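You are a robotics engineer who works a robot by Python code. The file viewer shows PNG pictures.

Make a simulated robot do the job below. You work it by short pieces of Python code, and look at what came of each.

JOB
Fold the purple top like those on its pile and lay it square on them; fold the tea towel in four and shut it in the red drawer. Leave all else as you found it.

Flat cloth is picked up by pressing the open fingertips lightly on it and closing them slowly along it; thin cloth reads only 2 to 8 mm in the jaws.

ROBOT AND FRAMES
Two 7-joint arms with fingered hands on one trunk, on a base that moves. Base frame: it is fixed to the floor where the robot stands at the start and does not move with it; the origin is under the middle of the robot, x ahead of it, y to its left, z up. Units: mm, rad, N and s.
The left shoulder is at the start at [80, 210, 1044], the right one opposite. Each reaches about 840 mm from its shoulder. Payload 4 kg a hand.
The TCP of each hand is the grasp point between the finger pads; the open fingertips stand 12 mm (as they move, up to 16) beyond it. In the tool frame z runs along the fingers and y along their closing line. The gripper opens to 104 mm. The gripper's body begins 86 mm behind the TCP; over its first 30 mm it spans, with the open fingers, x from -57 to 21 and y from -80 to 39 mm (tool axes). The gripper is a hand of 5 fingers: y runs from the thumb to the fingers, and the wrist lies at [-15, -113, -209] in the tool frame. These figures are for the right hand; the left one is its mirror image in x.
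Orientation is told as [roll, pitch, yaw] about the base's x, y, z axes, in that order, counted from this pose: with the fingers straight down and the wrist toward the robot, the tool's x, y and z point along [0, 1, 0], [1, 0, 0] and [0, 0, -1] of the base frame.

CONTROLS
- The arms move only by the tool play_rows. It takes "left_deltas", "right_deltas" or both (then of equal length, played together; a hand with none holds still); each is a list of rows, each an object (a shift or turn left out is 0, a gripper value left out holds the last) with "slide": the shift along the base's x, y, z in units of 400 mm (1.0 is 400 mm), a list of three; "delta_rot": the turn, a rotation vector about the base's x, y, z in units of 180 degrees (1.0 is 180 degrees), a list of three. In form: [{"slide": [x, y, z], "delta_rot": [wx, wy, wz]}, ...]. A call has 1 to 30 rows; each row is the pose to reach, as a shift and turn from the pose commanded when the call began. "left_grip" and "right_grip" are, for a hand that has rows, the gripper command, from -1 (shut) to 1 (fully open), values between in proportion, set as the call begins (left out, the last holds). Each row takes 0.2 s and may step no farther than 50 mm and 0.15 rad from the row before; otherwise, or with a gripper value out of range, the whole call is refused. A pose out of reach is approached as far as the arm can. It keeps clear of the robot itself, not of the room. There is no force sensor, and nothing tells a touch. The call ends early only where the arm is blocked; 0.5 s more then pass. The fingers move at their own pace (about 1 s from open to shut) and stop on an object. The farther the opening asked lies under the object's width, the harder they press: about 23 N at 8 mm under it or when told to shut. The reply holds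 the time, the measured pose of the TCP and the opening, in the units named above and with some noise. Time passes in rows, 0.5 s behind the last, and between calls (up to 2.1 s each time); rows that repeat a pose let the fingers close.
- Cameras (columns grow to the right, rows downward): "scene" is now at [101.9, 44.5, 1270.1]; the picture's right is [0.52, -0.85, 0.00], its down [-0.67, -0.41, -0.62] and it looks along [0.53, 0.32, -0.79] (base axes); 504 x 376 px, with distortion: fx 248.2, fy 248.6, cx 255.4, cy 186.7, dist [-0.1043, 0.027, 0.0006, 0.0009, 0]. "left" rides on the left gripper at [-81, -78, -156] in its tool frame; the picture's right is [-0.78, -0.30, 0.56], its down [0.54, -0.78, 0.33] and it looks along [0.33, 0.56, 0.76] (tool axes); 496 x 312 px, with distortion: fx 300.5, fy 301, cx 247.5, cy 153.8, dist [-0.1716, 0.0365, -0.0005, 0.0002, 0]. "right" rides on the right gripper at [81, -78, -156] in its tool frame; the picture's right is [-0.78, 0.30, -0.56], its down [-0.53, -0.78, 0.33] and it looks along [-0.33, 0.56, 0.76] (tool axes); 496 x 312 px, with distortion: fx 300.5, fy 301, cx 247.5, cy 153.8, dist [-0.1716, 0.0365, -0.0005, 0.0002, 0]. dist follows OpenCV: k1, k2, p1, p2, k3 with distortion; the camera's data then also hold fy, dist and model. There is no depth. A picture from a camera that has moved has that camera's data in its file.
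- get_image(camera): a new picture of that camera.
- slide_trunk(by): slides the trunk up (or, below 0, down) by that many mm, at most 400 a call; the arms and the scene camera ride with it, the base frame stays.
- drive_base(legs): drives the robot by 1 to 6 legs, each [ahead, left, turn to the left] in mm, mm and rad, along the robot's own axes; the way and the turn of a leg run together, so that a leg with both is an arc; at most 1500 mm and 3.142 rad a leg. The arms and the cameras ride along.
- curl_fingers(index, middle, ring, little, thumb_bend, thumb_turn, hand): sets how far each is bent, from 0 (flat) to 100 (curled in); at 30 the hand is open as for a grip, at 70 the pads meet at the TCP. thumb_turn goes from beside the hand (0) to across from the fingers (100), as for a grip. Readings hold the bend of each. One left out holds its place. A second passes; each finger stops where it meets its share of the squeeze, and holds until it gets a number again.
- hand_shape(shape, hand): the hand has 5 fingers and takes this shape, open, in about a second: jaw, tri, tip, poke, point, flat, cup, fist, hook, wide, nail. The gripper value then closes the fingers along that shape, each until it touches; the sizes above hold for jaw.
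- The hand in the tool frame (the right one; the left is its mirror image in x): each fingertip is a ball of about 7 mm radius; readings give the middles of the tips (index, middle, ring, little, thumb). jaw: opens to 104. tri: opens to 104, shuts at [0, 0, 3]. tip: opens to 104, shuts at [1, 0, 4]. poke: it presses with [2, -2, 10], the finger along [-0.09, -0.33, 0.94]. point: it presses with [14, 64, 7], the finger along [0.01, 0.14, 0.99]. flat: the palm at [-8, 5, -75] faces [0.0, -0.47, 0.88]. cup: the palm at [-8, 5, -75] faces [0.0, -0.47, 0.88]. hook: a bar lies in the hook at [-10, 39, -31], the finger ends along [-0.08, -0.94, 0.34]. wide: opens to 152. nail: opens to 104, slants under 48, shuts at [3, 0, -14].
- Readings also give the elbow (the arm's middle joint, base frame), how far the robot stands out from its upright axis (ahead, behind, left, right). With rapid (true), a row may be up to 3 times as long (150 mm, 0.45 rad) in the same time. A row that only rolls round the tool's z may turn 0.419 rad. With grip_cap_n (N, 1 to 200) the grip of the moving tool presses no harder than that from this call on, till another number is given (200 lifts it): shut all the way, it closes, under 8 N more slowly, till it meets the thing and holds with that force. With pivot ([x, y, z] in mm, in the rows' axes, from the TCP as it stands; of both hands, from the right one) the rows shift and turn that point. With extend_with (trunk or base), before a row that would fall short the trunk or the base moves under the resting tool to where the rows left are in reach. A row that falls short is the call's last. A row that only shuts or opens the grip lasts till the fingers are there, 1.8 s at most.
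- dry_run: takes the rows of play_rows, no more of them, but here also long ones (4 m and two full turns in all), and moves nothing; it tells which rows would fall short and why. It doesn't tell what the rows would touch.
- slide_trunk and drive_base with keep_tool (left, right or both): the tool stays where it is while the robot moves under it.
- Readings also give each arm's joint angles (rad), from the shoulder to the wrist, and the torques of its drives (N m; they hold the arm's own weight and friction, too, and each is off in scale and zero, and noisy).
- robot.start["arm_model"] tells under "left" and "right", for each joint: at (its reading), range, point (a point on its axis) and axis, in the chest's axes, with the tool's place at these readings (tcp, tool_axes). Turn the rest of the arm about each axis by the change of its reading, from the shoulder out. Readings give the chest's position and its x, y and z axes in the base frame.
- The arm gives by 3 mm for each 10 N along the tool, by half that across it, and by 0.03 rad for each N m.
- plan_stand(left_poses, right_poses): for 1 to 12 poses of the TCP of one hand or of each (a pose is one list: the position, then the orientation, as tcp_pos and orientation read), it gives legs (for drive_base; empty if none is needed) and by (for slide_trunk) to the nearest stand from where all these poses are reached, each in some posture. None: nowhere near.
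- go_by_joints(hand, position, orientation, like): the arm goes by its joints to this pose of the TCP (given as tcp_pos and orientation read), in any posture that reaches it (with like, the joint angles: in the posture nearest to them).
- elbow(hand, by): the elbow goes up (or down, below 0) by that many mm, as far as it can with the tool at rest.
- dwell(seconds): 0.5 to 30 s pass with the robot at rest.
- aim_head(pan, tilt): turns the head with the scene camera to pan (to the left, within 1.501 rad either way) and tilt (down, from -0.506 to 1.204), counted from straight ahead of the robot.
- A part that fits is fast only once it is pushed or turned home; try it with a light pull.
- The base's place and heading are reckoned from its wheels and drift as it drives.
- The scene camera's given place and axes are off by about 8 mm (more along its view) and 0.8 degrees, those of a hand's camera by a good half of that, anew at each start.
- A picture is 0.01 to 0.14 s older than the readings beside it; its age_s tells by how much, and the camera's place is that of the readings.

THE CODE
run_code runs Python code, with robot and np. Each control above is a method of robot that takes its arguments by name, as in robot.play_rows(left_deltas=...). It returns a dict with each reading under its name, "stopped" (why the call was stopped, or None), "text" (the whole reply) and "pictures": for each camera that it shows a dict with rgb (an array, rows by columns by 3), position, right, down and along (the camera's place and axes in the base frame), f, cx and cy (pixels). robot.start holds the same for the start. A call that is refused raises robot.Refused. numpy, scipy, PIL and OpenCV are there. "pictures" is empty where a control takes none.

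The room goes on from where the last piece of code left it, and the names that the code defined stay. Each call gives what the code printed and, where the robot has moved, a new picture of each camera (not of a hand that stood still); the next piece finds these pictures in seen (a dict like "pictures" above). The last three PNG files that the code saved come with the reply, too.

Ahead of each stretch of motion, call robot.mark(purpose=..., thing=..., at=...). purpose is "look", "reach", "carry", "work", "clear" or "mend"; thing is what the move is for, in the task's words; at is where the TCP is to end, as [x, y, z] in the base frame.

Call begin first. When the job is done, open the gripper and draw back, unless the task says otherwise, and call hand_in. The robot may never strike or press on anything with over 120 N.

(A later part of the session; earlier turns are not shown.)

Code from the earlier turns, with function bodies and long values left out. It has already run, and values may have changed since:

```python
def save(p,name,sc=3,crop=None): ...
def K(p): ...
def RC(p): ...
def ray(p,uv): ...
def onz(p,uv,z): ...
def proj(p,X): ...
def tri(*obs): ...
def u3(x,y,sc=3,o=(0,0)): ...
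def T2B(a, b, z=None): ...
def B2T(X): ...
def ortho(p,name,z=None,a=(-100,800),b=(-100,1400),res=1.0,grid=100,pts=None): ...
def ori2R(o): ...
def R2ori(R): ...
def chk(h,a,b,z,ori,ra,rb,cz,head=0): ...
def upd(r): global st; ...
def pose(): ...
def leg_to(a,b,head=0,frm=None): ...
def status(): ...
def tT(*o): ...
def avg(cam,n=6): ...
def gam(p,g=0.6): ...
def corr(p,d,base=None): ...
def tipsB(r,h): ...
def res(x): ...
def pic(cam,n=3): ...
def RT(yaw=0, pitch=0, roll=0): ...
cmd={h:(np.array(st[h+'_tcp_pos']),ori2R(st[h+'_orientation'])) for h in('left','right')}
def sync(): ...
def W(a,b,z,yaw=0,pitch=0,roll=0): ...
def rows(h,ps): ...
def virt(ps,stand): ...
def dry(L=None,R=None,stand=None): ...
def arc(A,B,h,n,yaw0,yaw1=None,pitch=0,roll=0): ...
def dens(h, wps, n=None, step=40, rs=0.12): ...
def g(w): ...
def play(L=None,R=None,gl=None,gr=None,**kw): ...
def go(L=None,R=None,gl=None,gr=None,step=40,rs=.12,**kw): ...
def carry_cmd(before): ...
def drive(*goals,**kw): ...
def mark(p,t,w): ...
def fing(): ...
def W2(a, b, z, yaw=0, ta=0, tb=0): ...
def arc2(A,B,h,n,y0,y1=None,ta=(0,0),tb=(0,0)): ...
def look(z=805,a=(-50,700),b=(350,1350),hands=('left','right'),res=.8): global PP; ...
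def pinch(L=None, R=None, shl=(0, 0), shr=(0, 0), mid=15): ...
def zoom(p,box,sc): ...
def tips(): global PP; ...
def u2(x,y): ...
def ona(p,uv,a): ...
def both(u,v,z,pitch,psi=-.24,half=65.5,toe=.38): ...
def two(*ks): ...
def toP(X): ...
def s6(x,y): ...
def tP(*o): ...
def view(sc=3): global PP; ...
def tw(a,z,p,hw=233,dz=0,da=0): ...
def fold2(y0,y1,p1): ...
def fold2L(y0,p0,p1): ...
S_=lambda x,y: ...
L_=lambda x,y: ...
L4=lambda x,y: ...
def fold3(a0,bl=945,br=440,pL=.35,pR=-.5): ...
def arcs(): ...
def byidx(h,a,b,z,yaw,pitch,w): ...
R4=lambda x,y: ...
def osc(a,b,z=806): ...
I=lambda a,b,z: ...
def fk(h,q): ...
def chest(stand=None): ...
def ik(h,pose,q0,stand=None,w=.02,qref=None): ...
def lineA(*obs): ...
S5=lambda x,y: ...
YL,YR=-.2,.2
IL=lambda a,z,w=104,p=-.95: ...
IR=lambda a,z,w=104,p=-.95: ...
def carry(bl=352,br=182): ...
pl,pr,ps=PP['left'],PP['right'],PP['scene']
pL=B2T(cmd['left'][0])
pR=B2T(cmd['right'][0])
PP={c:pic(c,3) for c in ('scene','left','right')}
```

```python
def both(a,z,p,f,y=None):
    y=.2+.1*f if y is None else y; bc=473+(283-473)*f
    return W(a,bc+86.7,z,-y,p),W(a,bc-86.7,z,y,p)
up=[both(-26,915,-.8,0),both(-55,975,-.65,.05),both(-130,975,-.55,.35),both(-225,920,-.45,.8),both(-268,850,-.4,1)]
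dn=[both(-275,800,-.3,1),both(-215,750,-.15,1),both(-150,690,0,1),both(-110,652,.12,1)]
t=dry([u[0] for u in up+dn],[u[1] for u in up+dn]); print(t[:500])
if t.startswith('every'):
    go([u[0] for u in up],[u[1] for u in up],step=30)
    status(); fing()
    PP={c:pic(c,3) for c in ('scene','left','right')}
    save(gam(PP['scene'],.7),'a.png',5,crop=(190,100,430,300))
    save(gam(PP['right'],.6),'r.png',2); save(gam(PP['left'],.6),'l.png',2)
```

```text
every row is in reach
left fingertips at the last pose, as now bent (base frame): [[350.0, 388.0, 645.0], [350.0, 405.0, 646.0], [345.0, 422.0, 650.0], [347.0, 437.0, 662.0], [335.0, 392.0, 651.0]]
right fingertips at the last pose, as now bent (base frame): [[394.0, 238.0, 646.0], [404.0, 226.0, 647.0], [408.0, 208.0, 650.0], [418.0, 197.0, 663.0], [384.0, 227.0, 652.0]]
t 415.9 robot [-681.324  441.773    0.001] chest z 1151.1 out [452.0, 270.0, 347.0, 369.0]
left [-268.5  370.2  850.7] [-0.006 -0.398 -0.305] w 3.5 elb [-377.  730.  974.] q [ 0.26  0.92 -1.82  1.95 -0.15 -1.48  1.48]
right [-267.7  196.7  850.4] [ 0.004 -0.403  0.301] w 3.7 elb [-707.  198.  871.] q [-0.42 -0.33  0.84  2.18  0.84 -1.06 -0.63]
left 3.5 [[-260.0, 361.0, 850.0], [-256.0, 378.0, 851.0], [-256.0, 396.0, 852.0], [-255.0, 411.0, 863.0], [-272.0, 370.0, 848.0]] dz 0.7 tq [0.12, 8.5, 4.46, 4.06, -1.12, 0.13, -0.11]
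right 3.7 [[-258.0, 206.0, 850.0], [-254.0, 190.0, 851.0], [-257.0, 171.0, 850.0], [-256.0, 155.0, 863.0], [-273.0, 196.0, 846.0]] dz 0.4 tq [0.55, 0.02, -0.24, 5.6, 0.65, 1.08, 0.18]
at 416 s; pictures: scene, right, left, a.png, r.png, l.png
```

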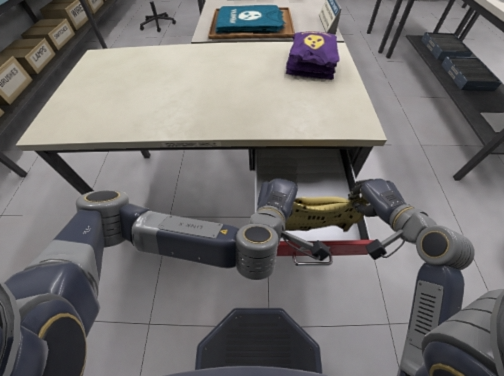

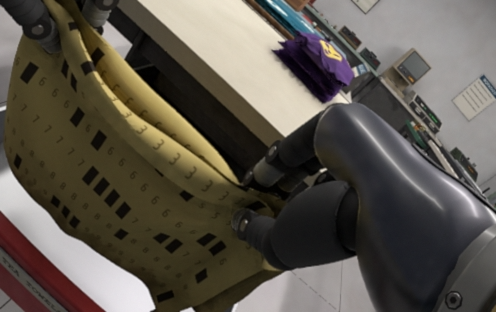

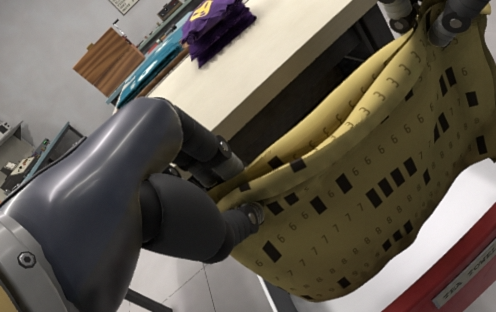

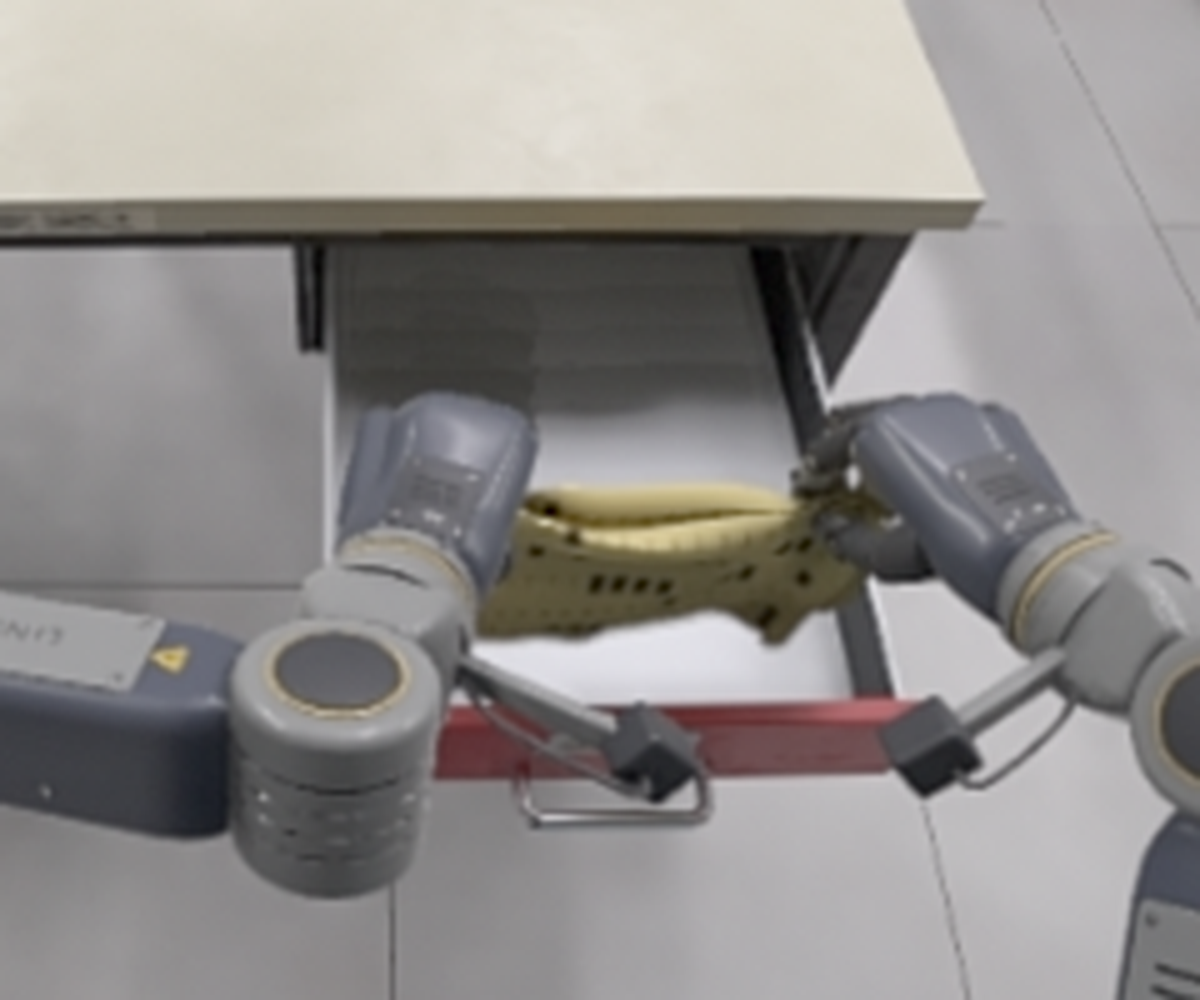

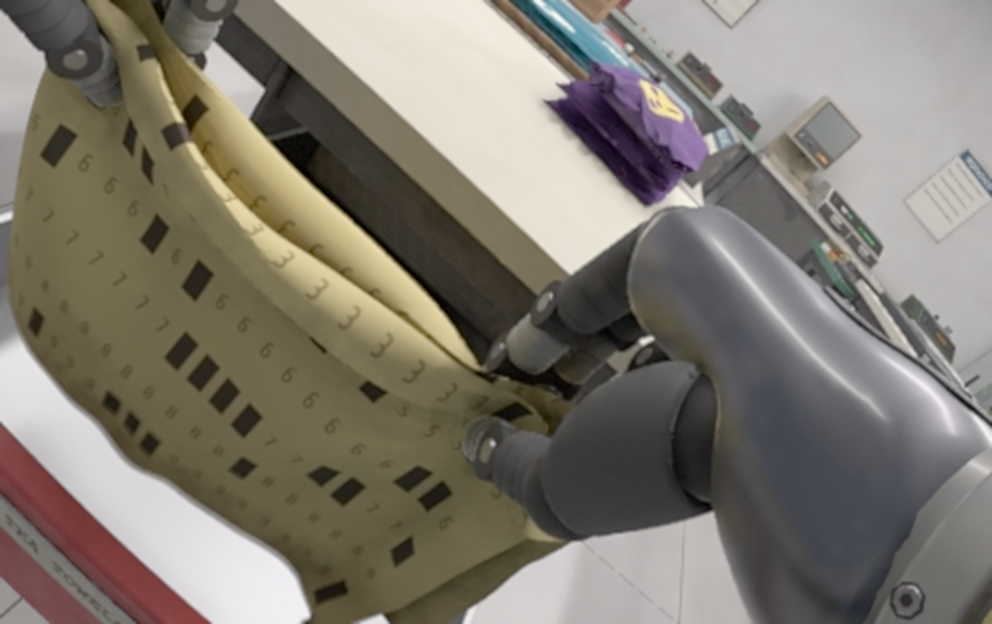

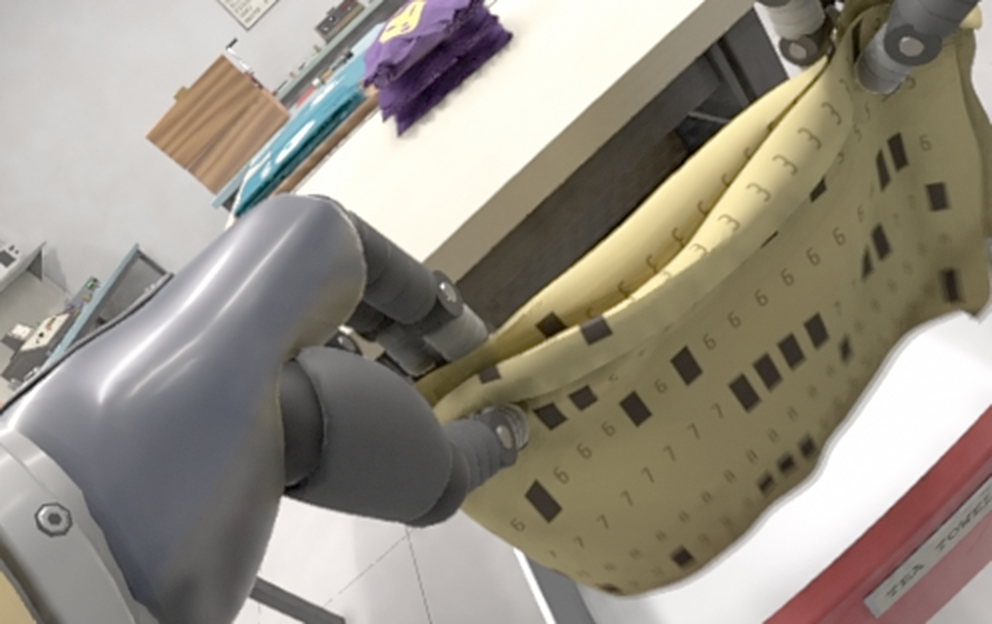

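```python
dn=[both(-282,802,-.3,1),both(-255,776,-.22,1),both(-200,735,-.1,1),both(-148,688,.03,1),both(-112,657,.12,1)]
t=dry([u[0] for u in dn],[u[1] for u in dn]); print(t[:200])
if t.startswith('every'):
    go([u[0] for u in dn],[u[1] for u in dn],step=24)
    fing()
    PP={c:pic(c,3) for c in ('scene','left','right')}
    save(gam(PP['scene'],.7),'a.png',5,crop=(190,100,430,300))
    save(gam(PP['right'],.7),'r.png',2); save(gam(PP['left'],.7),'l.png',2)
```

```text
every row is in reach
left fingertips at the last pose, as now bent (base frame): [[348.0, 388.0, 650.0], [347.0, 405.0, 651.0], [343.0, 422.0, 655.0], [345.0, 437.0, 667.0], [334.0, 392.0, 656.0]]
ri
left 3.5 [[-105.0, 361.0, 650.0], [-101.0, 378.0, 651.0], [-99.0, 396.0, 656.0], [-93.0, 409.0, 666.0], [-116.0, 370.0, 655.0]] dz -1.2 tq [0.85, 14.06, 2.96, 2.1, -0.58, 0.27, -0.13]
right 3.6 [[-106.0, 204.0, 650.0], [-102.0, 189.0, 652.0], [-104.0, 170.0, 655.0], [-96.0, 156.0, 668.0], [-121.0, 195.0, 655.0]] dz -0.3 tq [0.05, 9.49, -2.13, 5.63, 0.13, 0.77, 0.03]
at 422 s; pictures: scene, right, left, a.png, r.png, l.png
```

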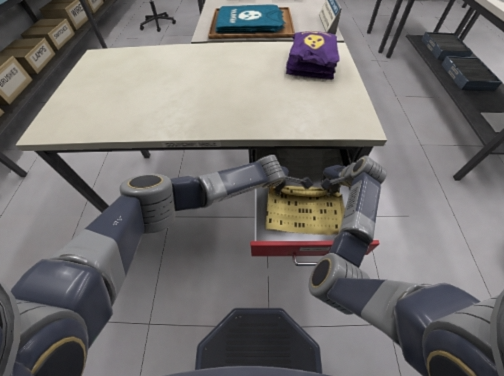

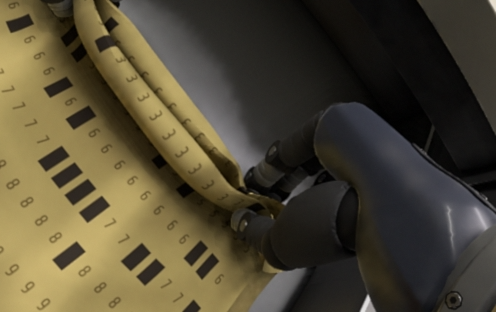

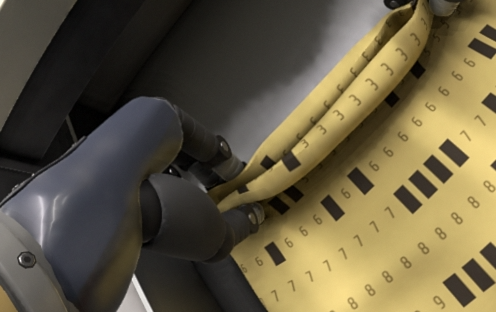

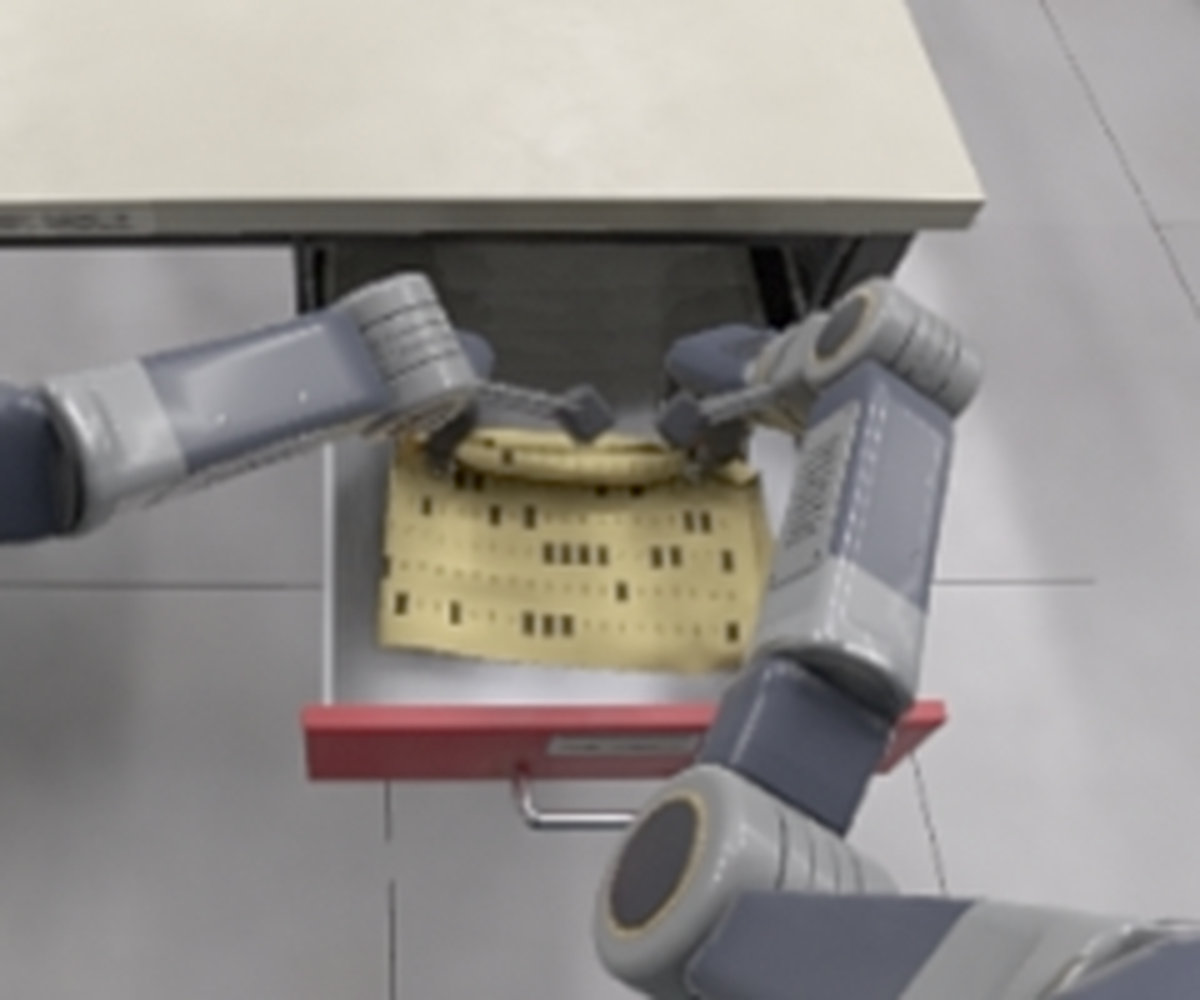

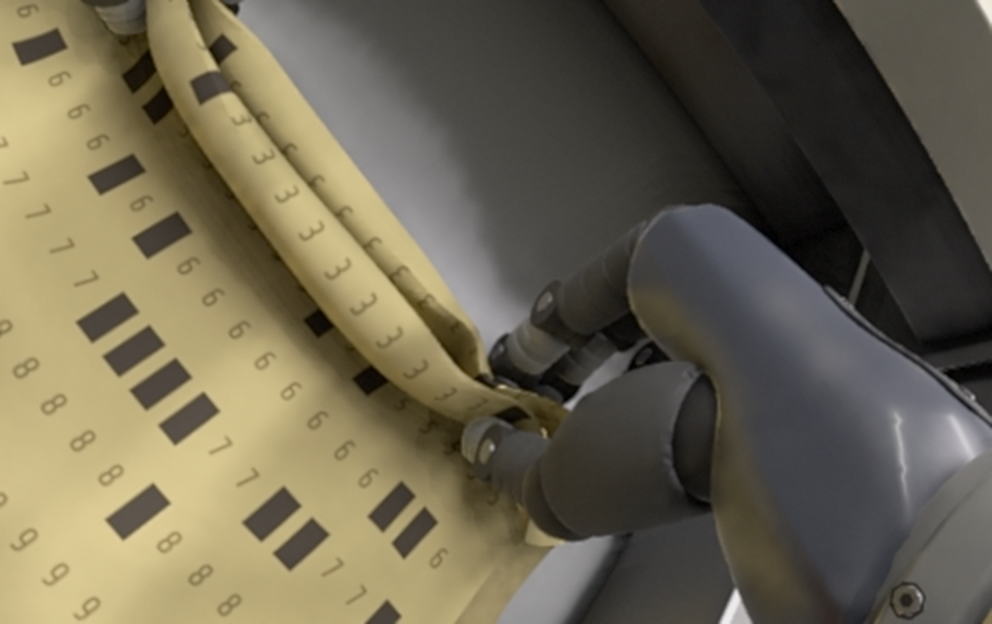

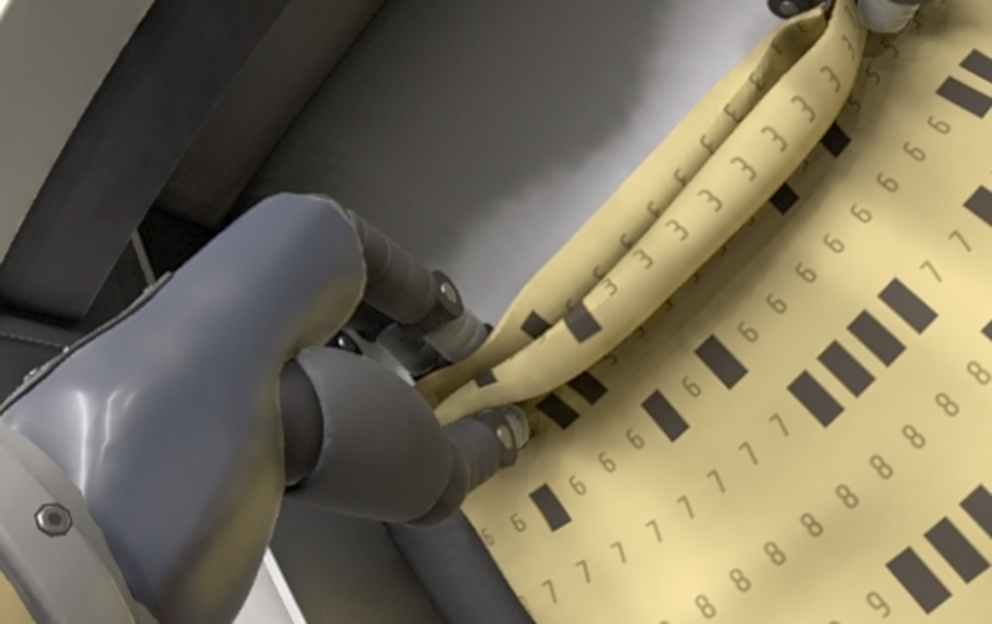

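```python
mark('clear','tea towel',W(-130,420,830))
s=[both(-102,657,.12,1),both(-92,657,.1,1)]
play([u[0] for u in s],[u[1] for u in s],gl=44,gr=44)
Lw=[W(-92,370,690,-.3,.05),W(-115,378,760,-.3,-.1),W(-150,470,850,-.35,-.3)]
Rw=[W(-92,196,690,.3,.05),W(-115,194,760,.3,-.1),W(-170,185,830,.3,-.3)]
t=dry(Lw,Rw); print(t[:200])
if t.startswith('every'):
    go(Lw,Rw,step=32)
    PP={c:pic(c,5) for c in ('scene','left','right')}
    save(gam(PP['scene'],.7),'a.png',5,crop=(190,100,430,300))
    save(gam(PP['right'],.7),'r.png',2); save(gam(PP['left'],.7),'l.png',2)
```

```text
every row is in reach
left fingertips at the last pose, as now bent (base frame): [[303.0, 471.0, 854.0], [303.0, 488.0, 854.0], [303.0, 504.0, 858.0], [302.0, 520.0, 870.0], [246.0, 481.0, 837.0]]
ri
at 425 s; pictures: scene, right, left, a.png, r.png, l.png
```

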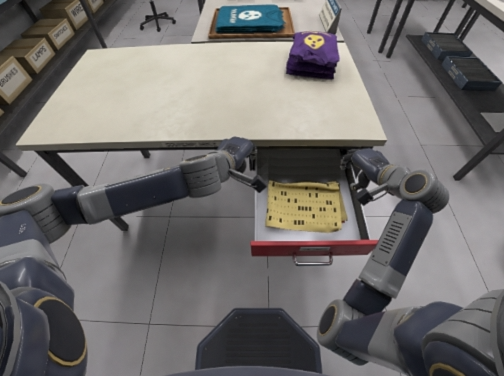

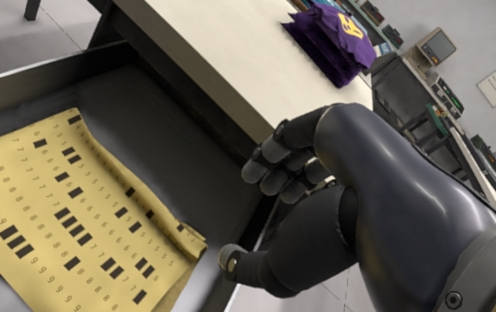

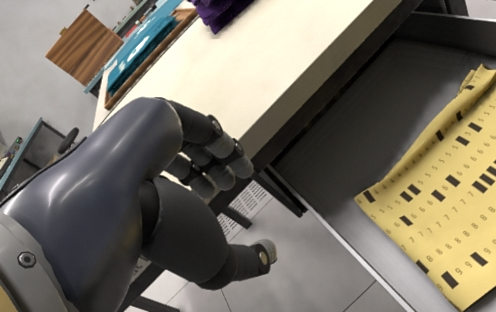

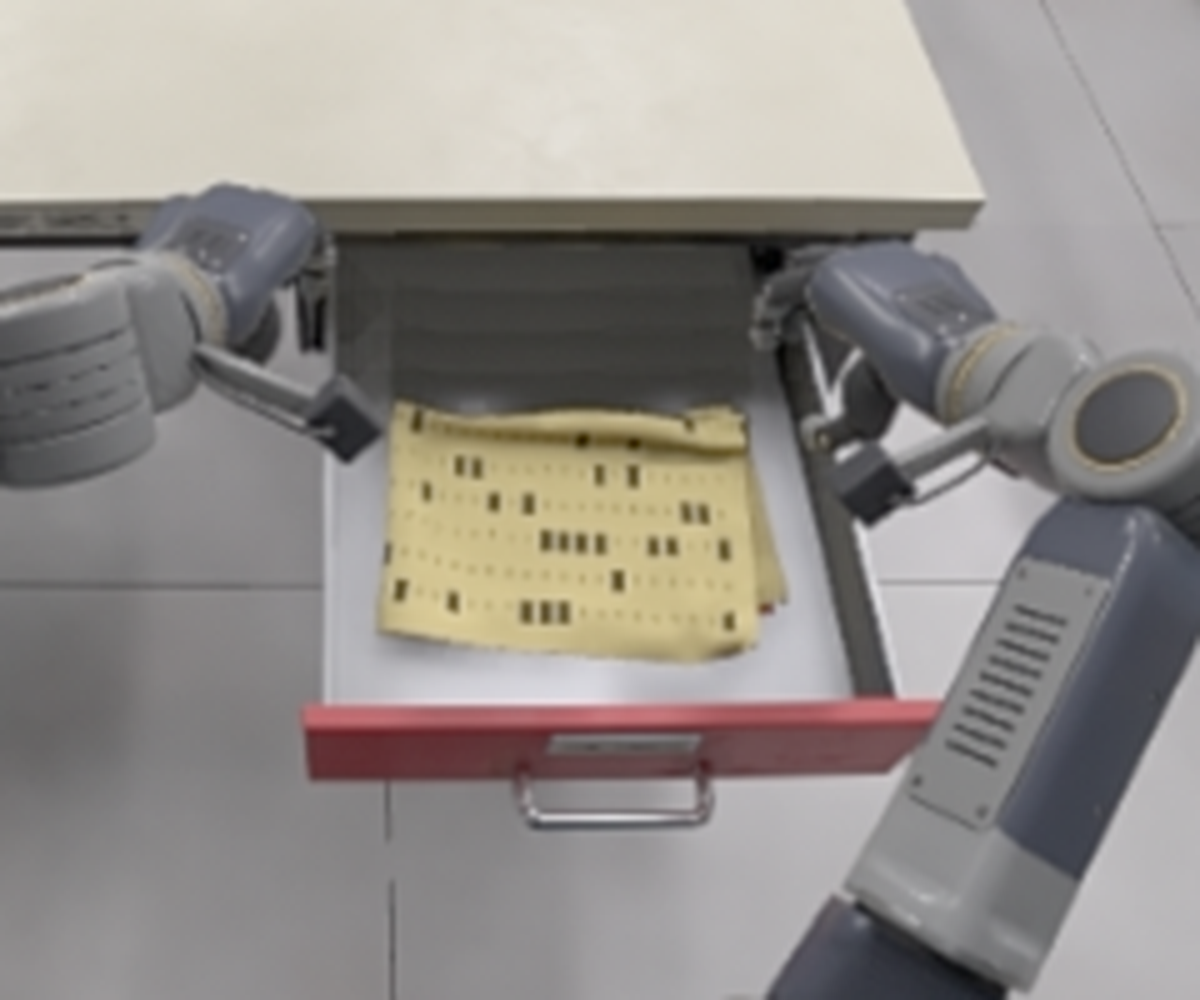

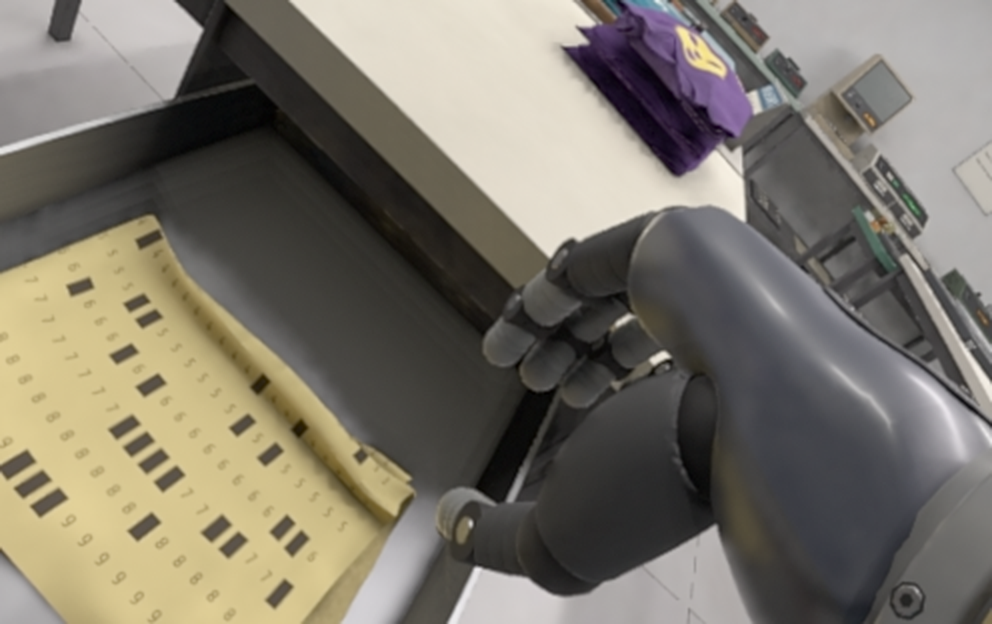

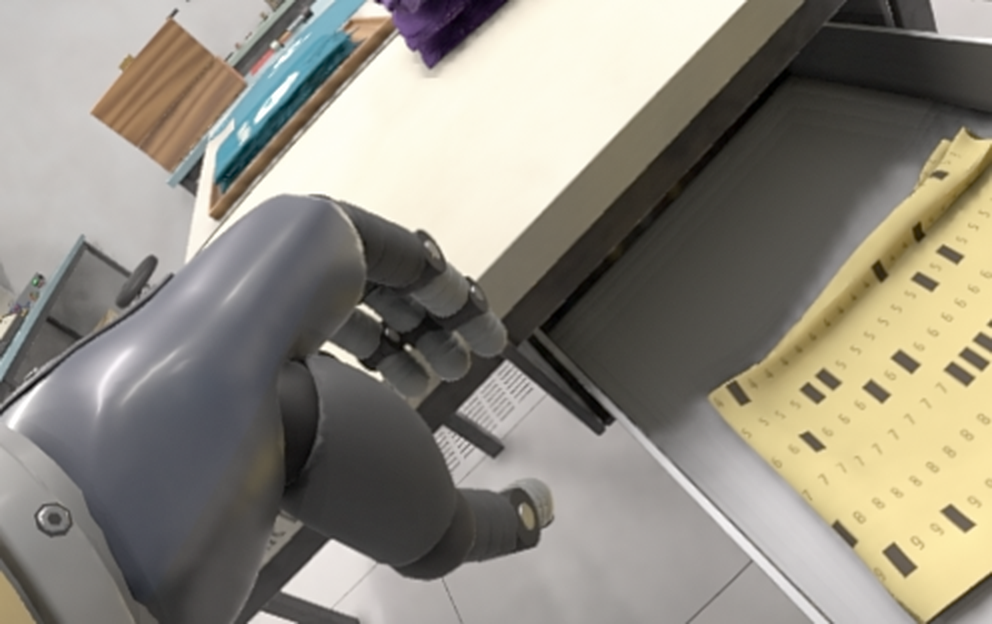

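```python
ps=pic('scene',12); pr=PP['right']; pl=PP['left']
ortho(gam(ps,.8),'o.png',z=637,a=(-330,-20),b=(90,470),grid=25,res=.33)
ortho(gam(pr,.8),'r.png',z=637,a=(-330,-20),b=(90,470),grid=25,res=.33)
for n,l,r in [('farL',(710,396),(152,214)),('farR',(963,128),(415,493)),('punch',(880,270),(261,384)),('p5',(925,281),(243,425)),('p7',(962,374),(125,428))]:
    print(n,tT((pl,u2(*l)),(pr,u2(*r))))
```

```text
farL (array([-60.9, 397.8, 650.1]), array([0.6, 0.6]))
farR (array([-76.3, 152.3, 656.3]), array([1.7, 1.7]))
punch (array([-88.7, 267.6, 645.3]), array([1.1, 1.1]))
p5 (array([-112.7,  257.3,  636.8]), array([1.1, 1.1]))
p7 (array([-165.6,  298.7,  636.9]), array([0.6, 0.6]))
at 425 s; pictures: o.png, r.png
```

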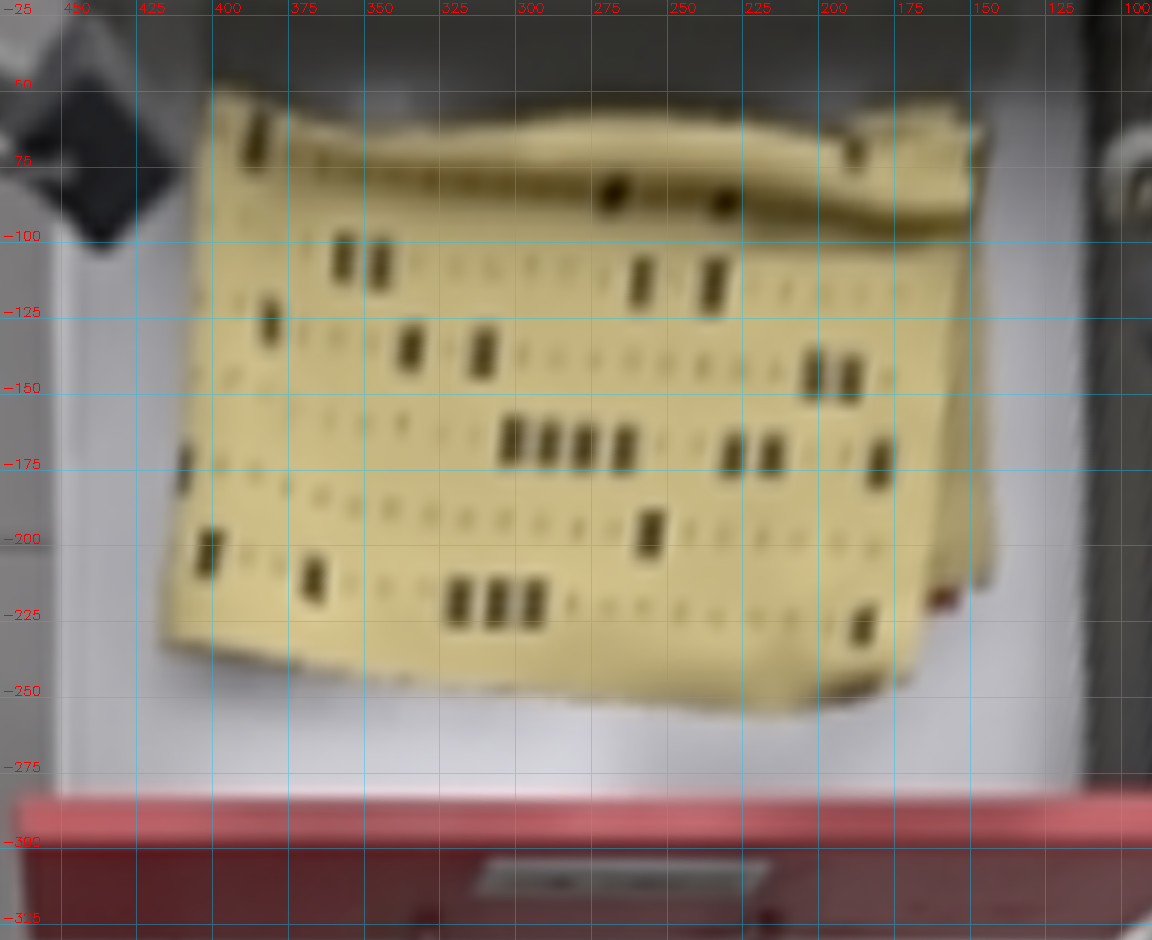

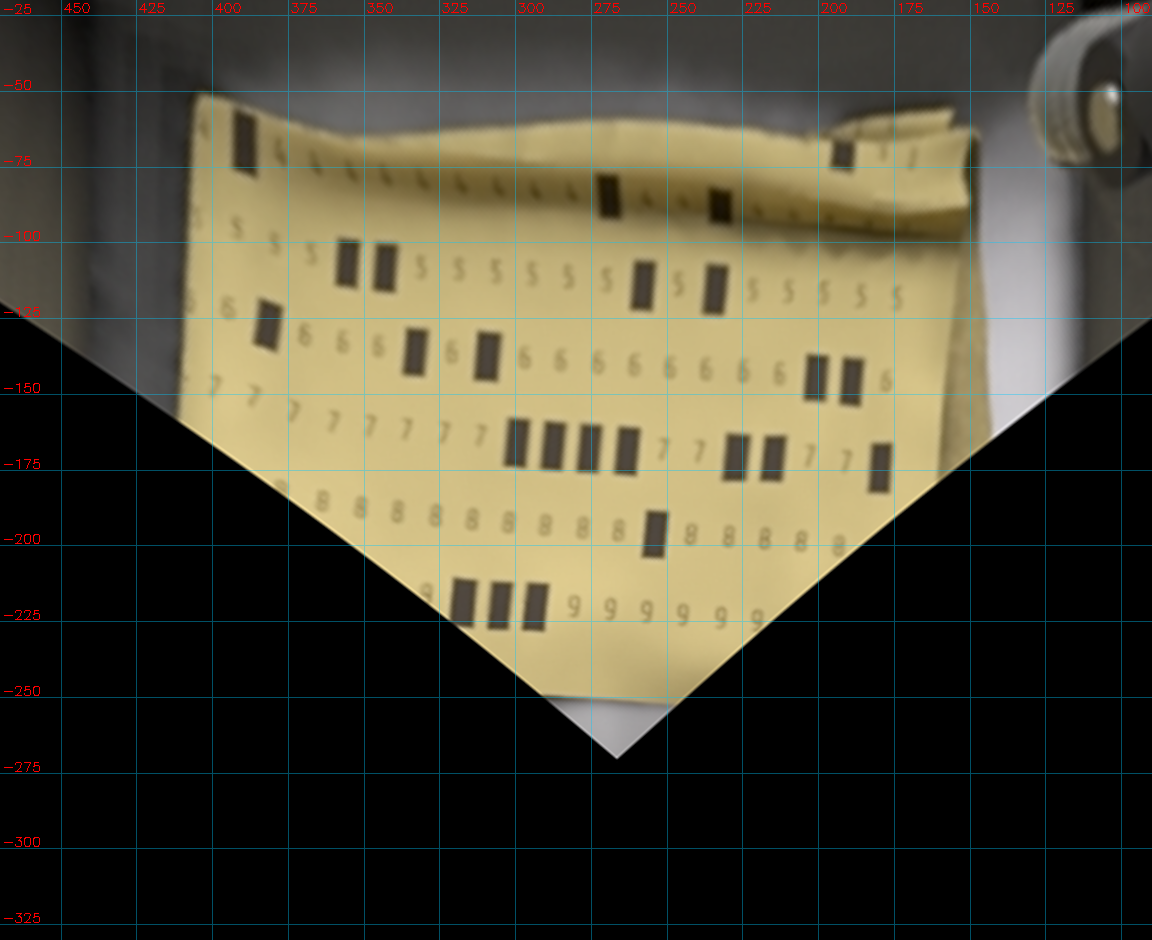

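```python
status()
p=pic('scene',3); save(p,'s.png',2)
p2=pic('right',3); save(p2,'r.png',2)
p3=pic('left',3); save(p3,'l.png',2)
```

```text
t 424.8 robot [-681.324  441.773    0.001] chest z 1151.2 out [588.0, 270.0, 453.0, 375.0]
left [-149.2  469.8  849.6] [-0.002 -0.3   -0.352] w 44.7 elb [-399.  830. 1024.] q [ 0.64  1.12 -1.75  1.8   0.26 -0.96  1.15]
right [-170.4  185.8  830.8] [-0.002 -0.298  0.3  ] w 45.5 elb [-550.  267.  856.] q [-0.42  0.24  0.92  1.86  0.48 -1.33 -0.8 ]
at 425 s; pictures: s.png, r.png, l.png
```

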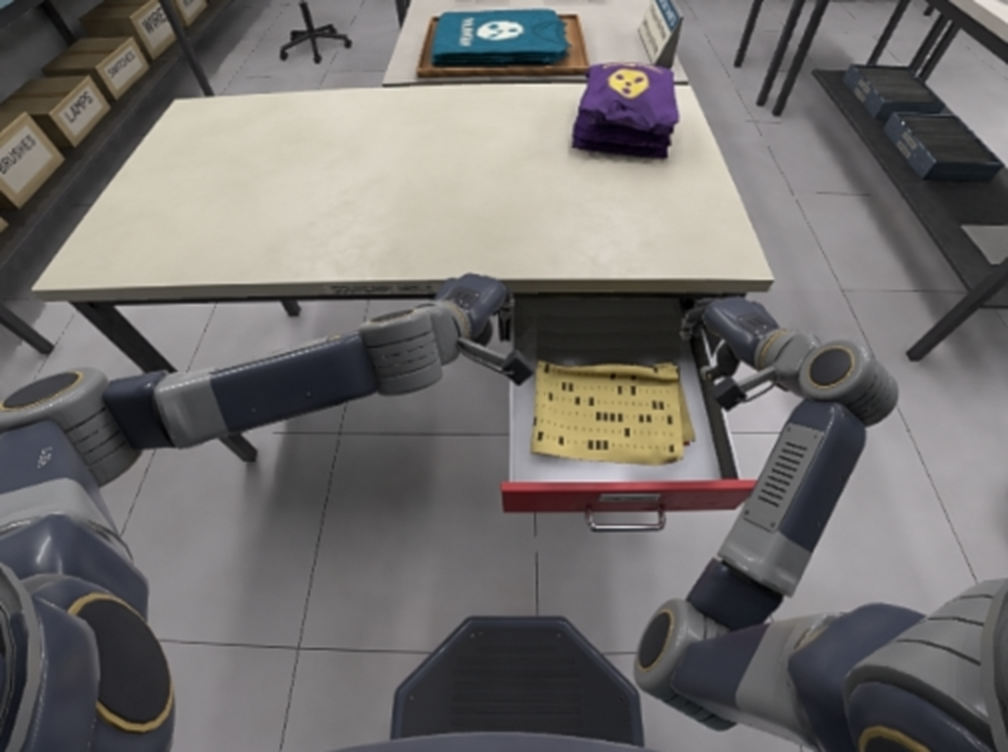

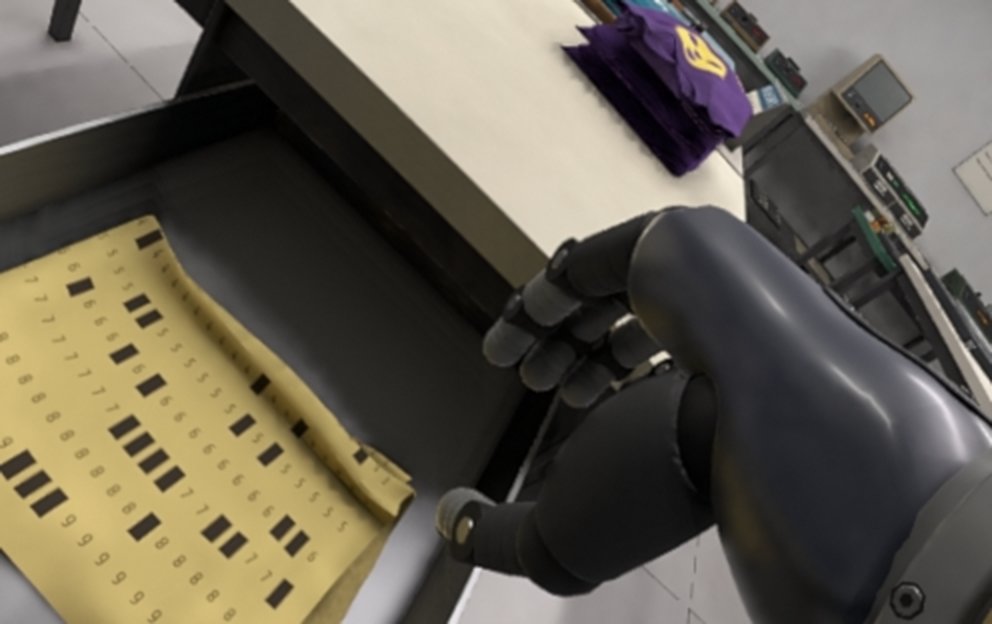

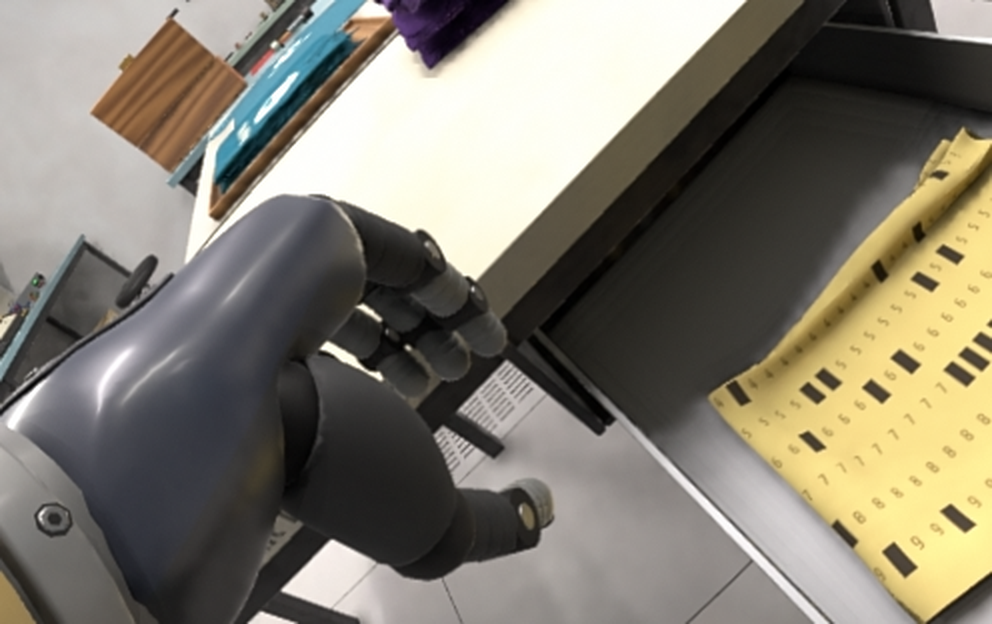

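```python
p=pic('scene',8); save(p,'s.png',8,(250,165,370,245))
p2=pic('right',8); save(p2,'r.png',5,(30,90,240,300))
p3=pic('left',8); save(p3,'l.png',5,(330,40,496,240))
```

```text
at 425 s; pictures: s.png, r.png, l.png
```

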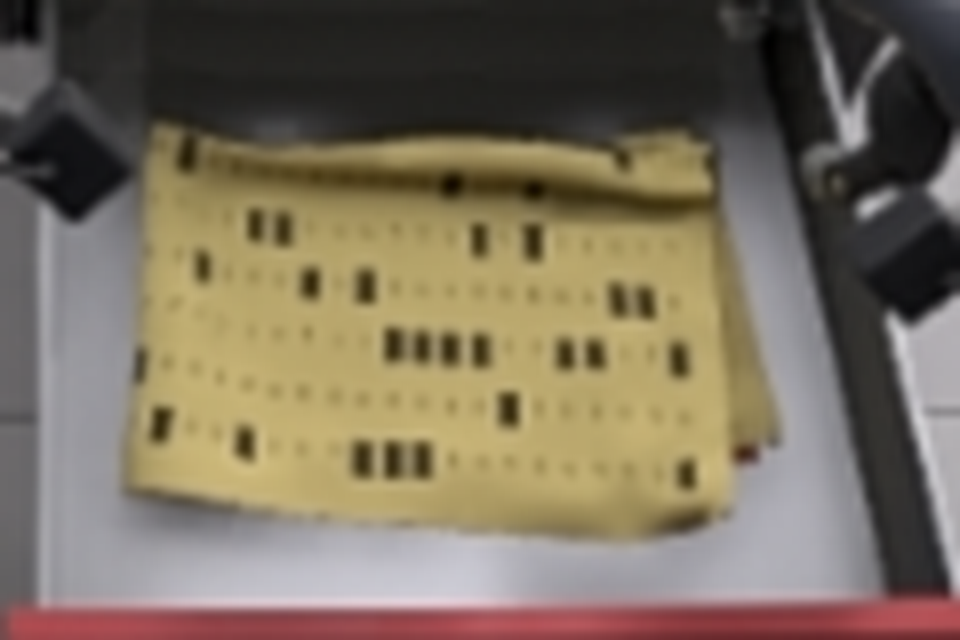

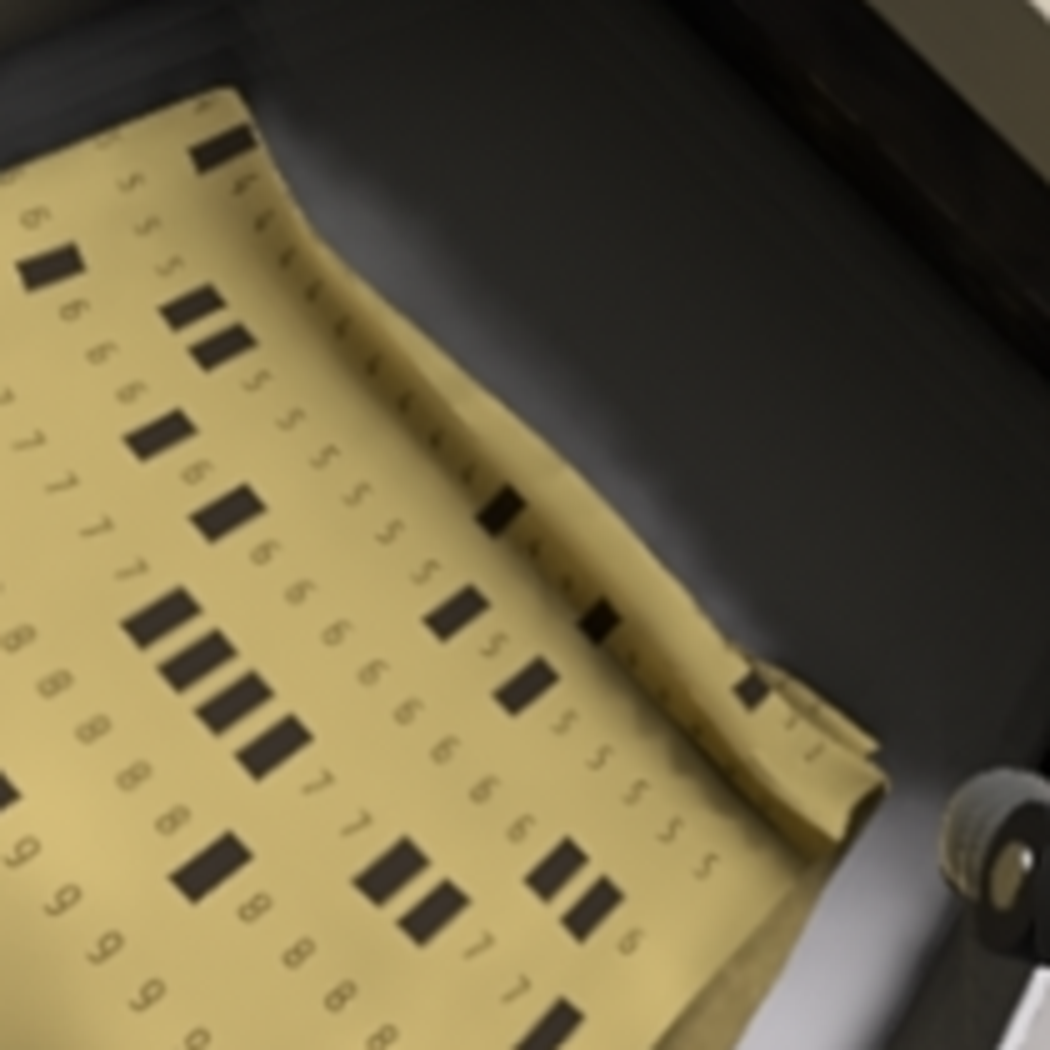

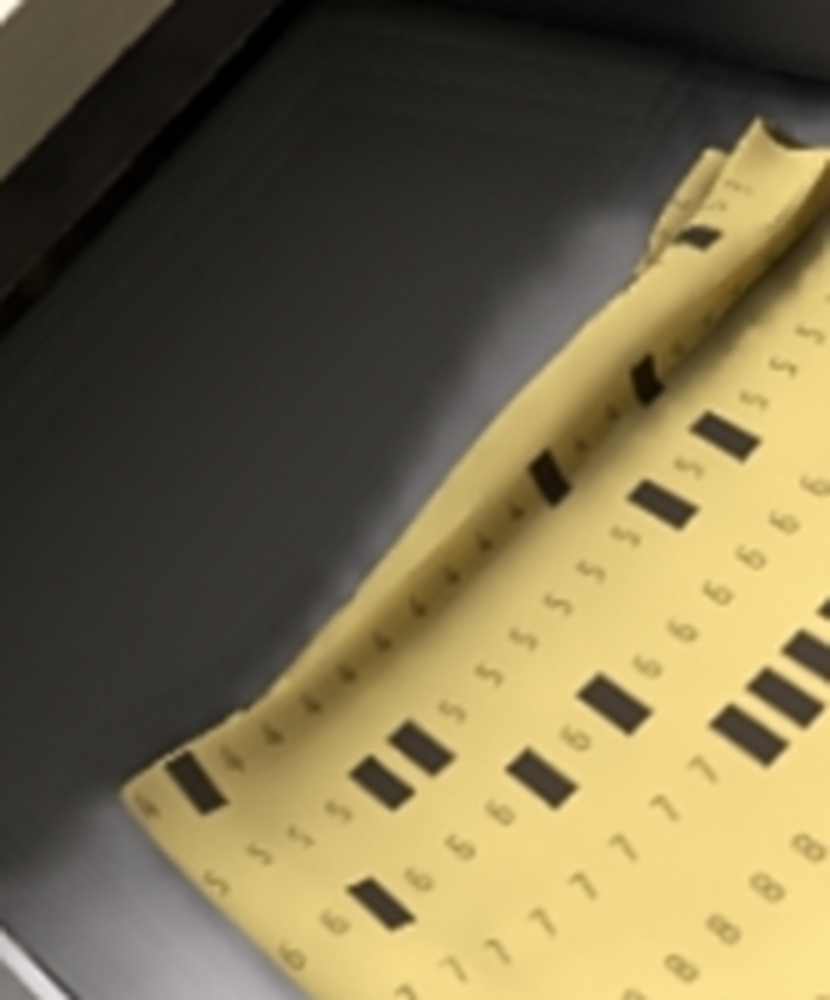

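```python
ortho(p,'o1.png',z=799,a=(-100,100),b=(-50,700),res=.6,grid=50)
ortho(p,'o2.png',z=712,a=(-420,-220),b=(0,560),res=.5,grid=50)
ortho(p2,'o3.png',z=799,a=(-100,100),b=(100,600),res=.5,grid=50)
app=[W(-280,195,820,.3,-.55),W(-375,225,765,.28,-.9),W(-372,270,692,.22,-1.0)]
push=[W(-340,272,688,.2,-1.0),W(-200,272,688,.15,-1.0),W(-10,272,688,.1,-1.0)]
print(dry(R=app+push))
```

```text
right hand would fall short: row 6 (row 6: joint 5 at its end (1 is at the shoulder); short by 112.0 mm and 0.017 rad; another posture of the arm reaches the last pose; with extend_with the robot looks for a place from which the rows are in reach)
right fingertips at the last pose, as now bent (base frame): [[478.0, 343.0, 710.0], [485.0, 327.0, 710.0], [488.0, 311.0, 713.0], [486.0, 294.0, 721.0], [450.0, 325.0, 662.0]]
at 425 s; pictures: scene, o1.png, o2.png, o3.png
```

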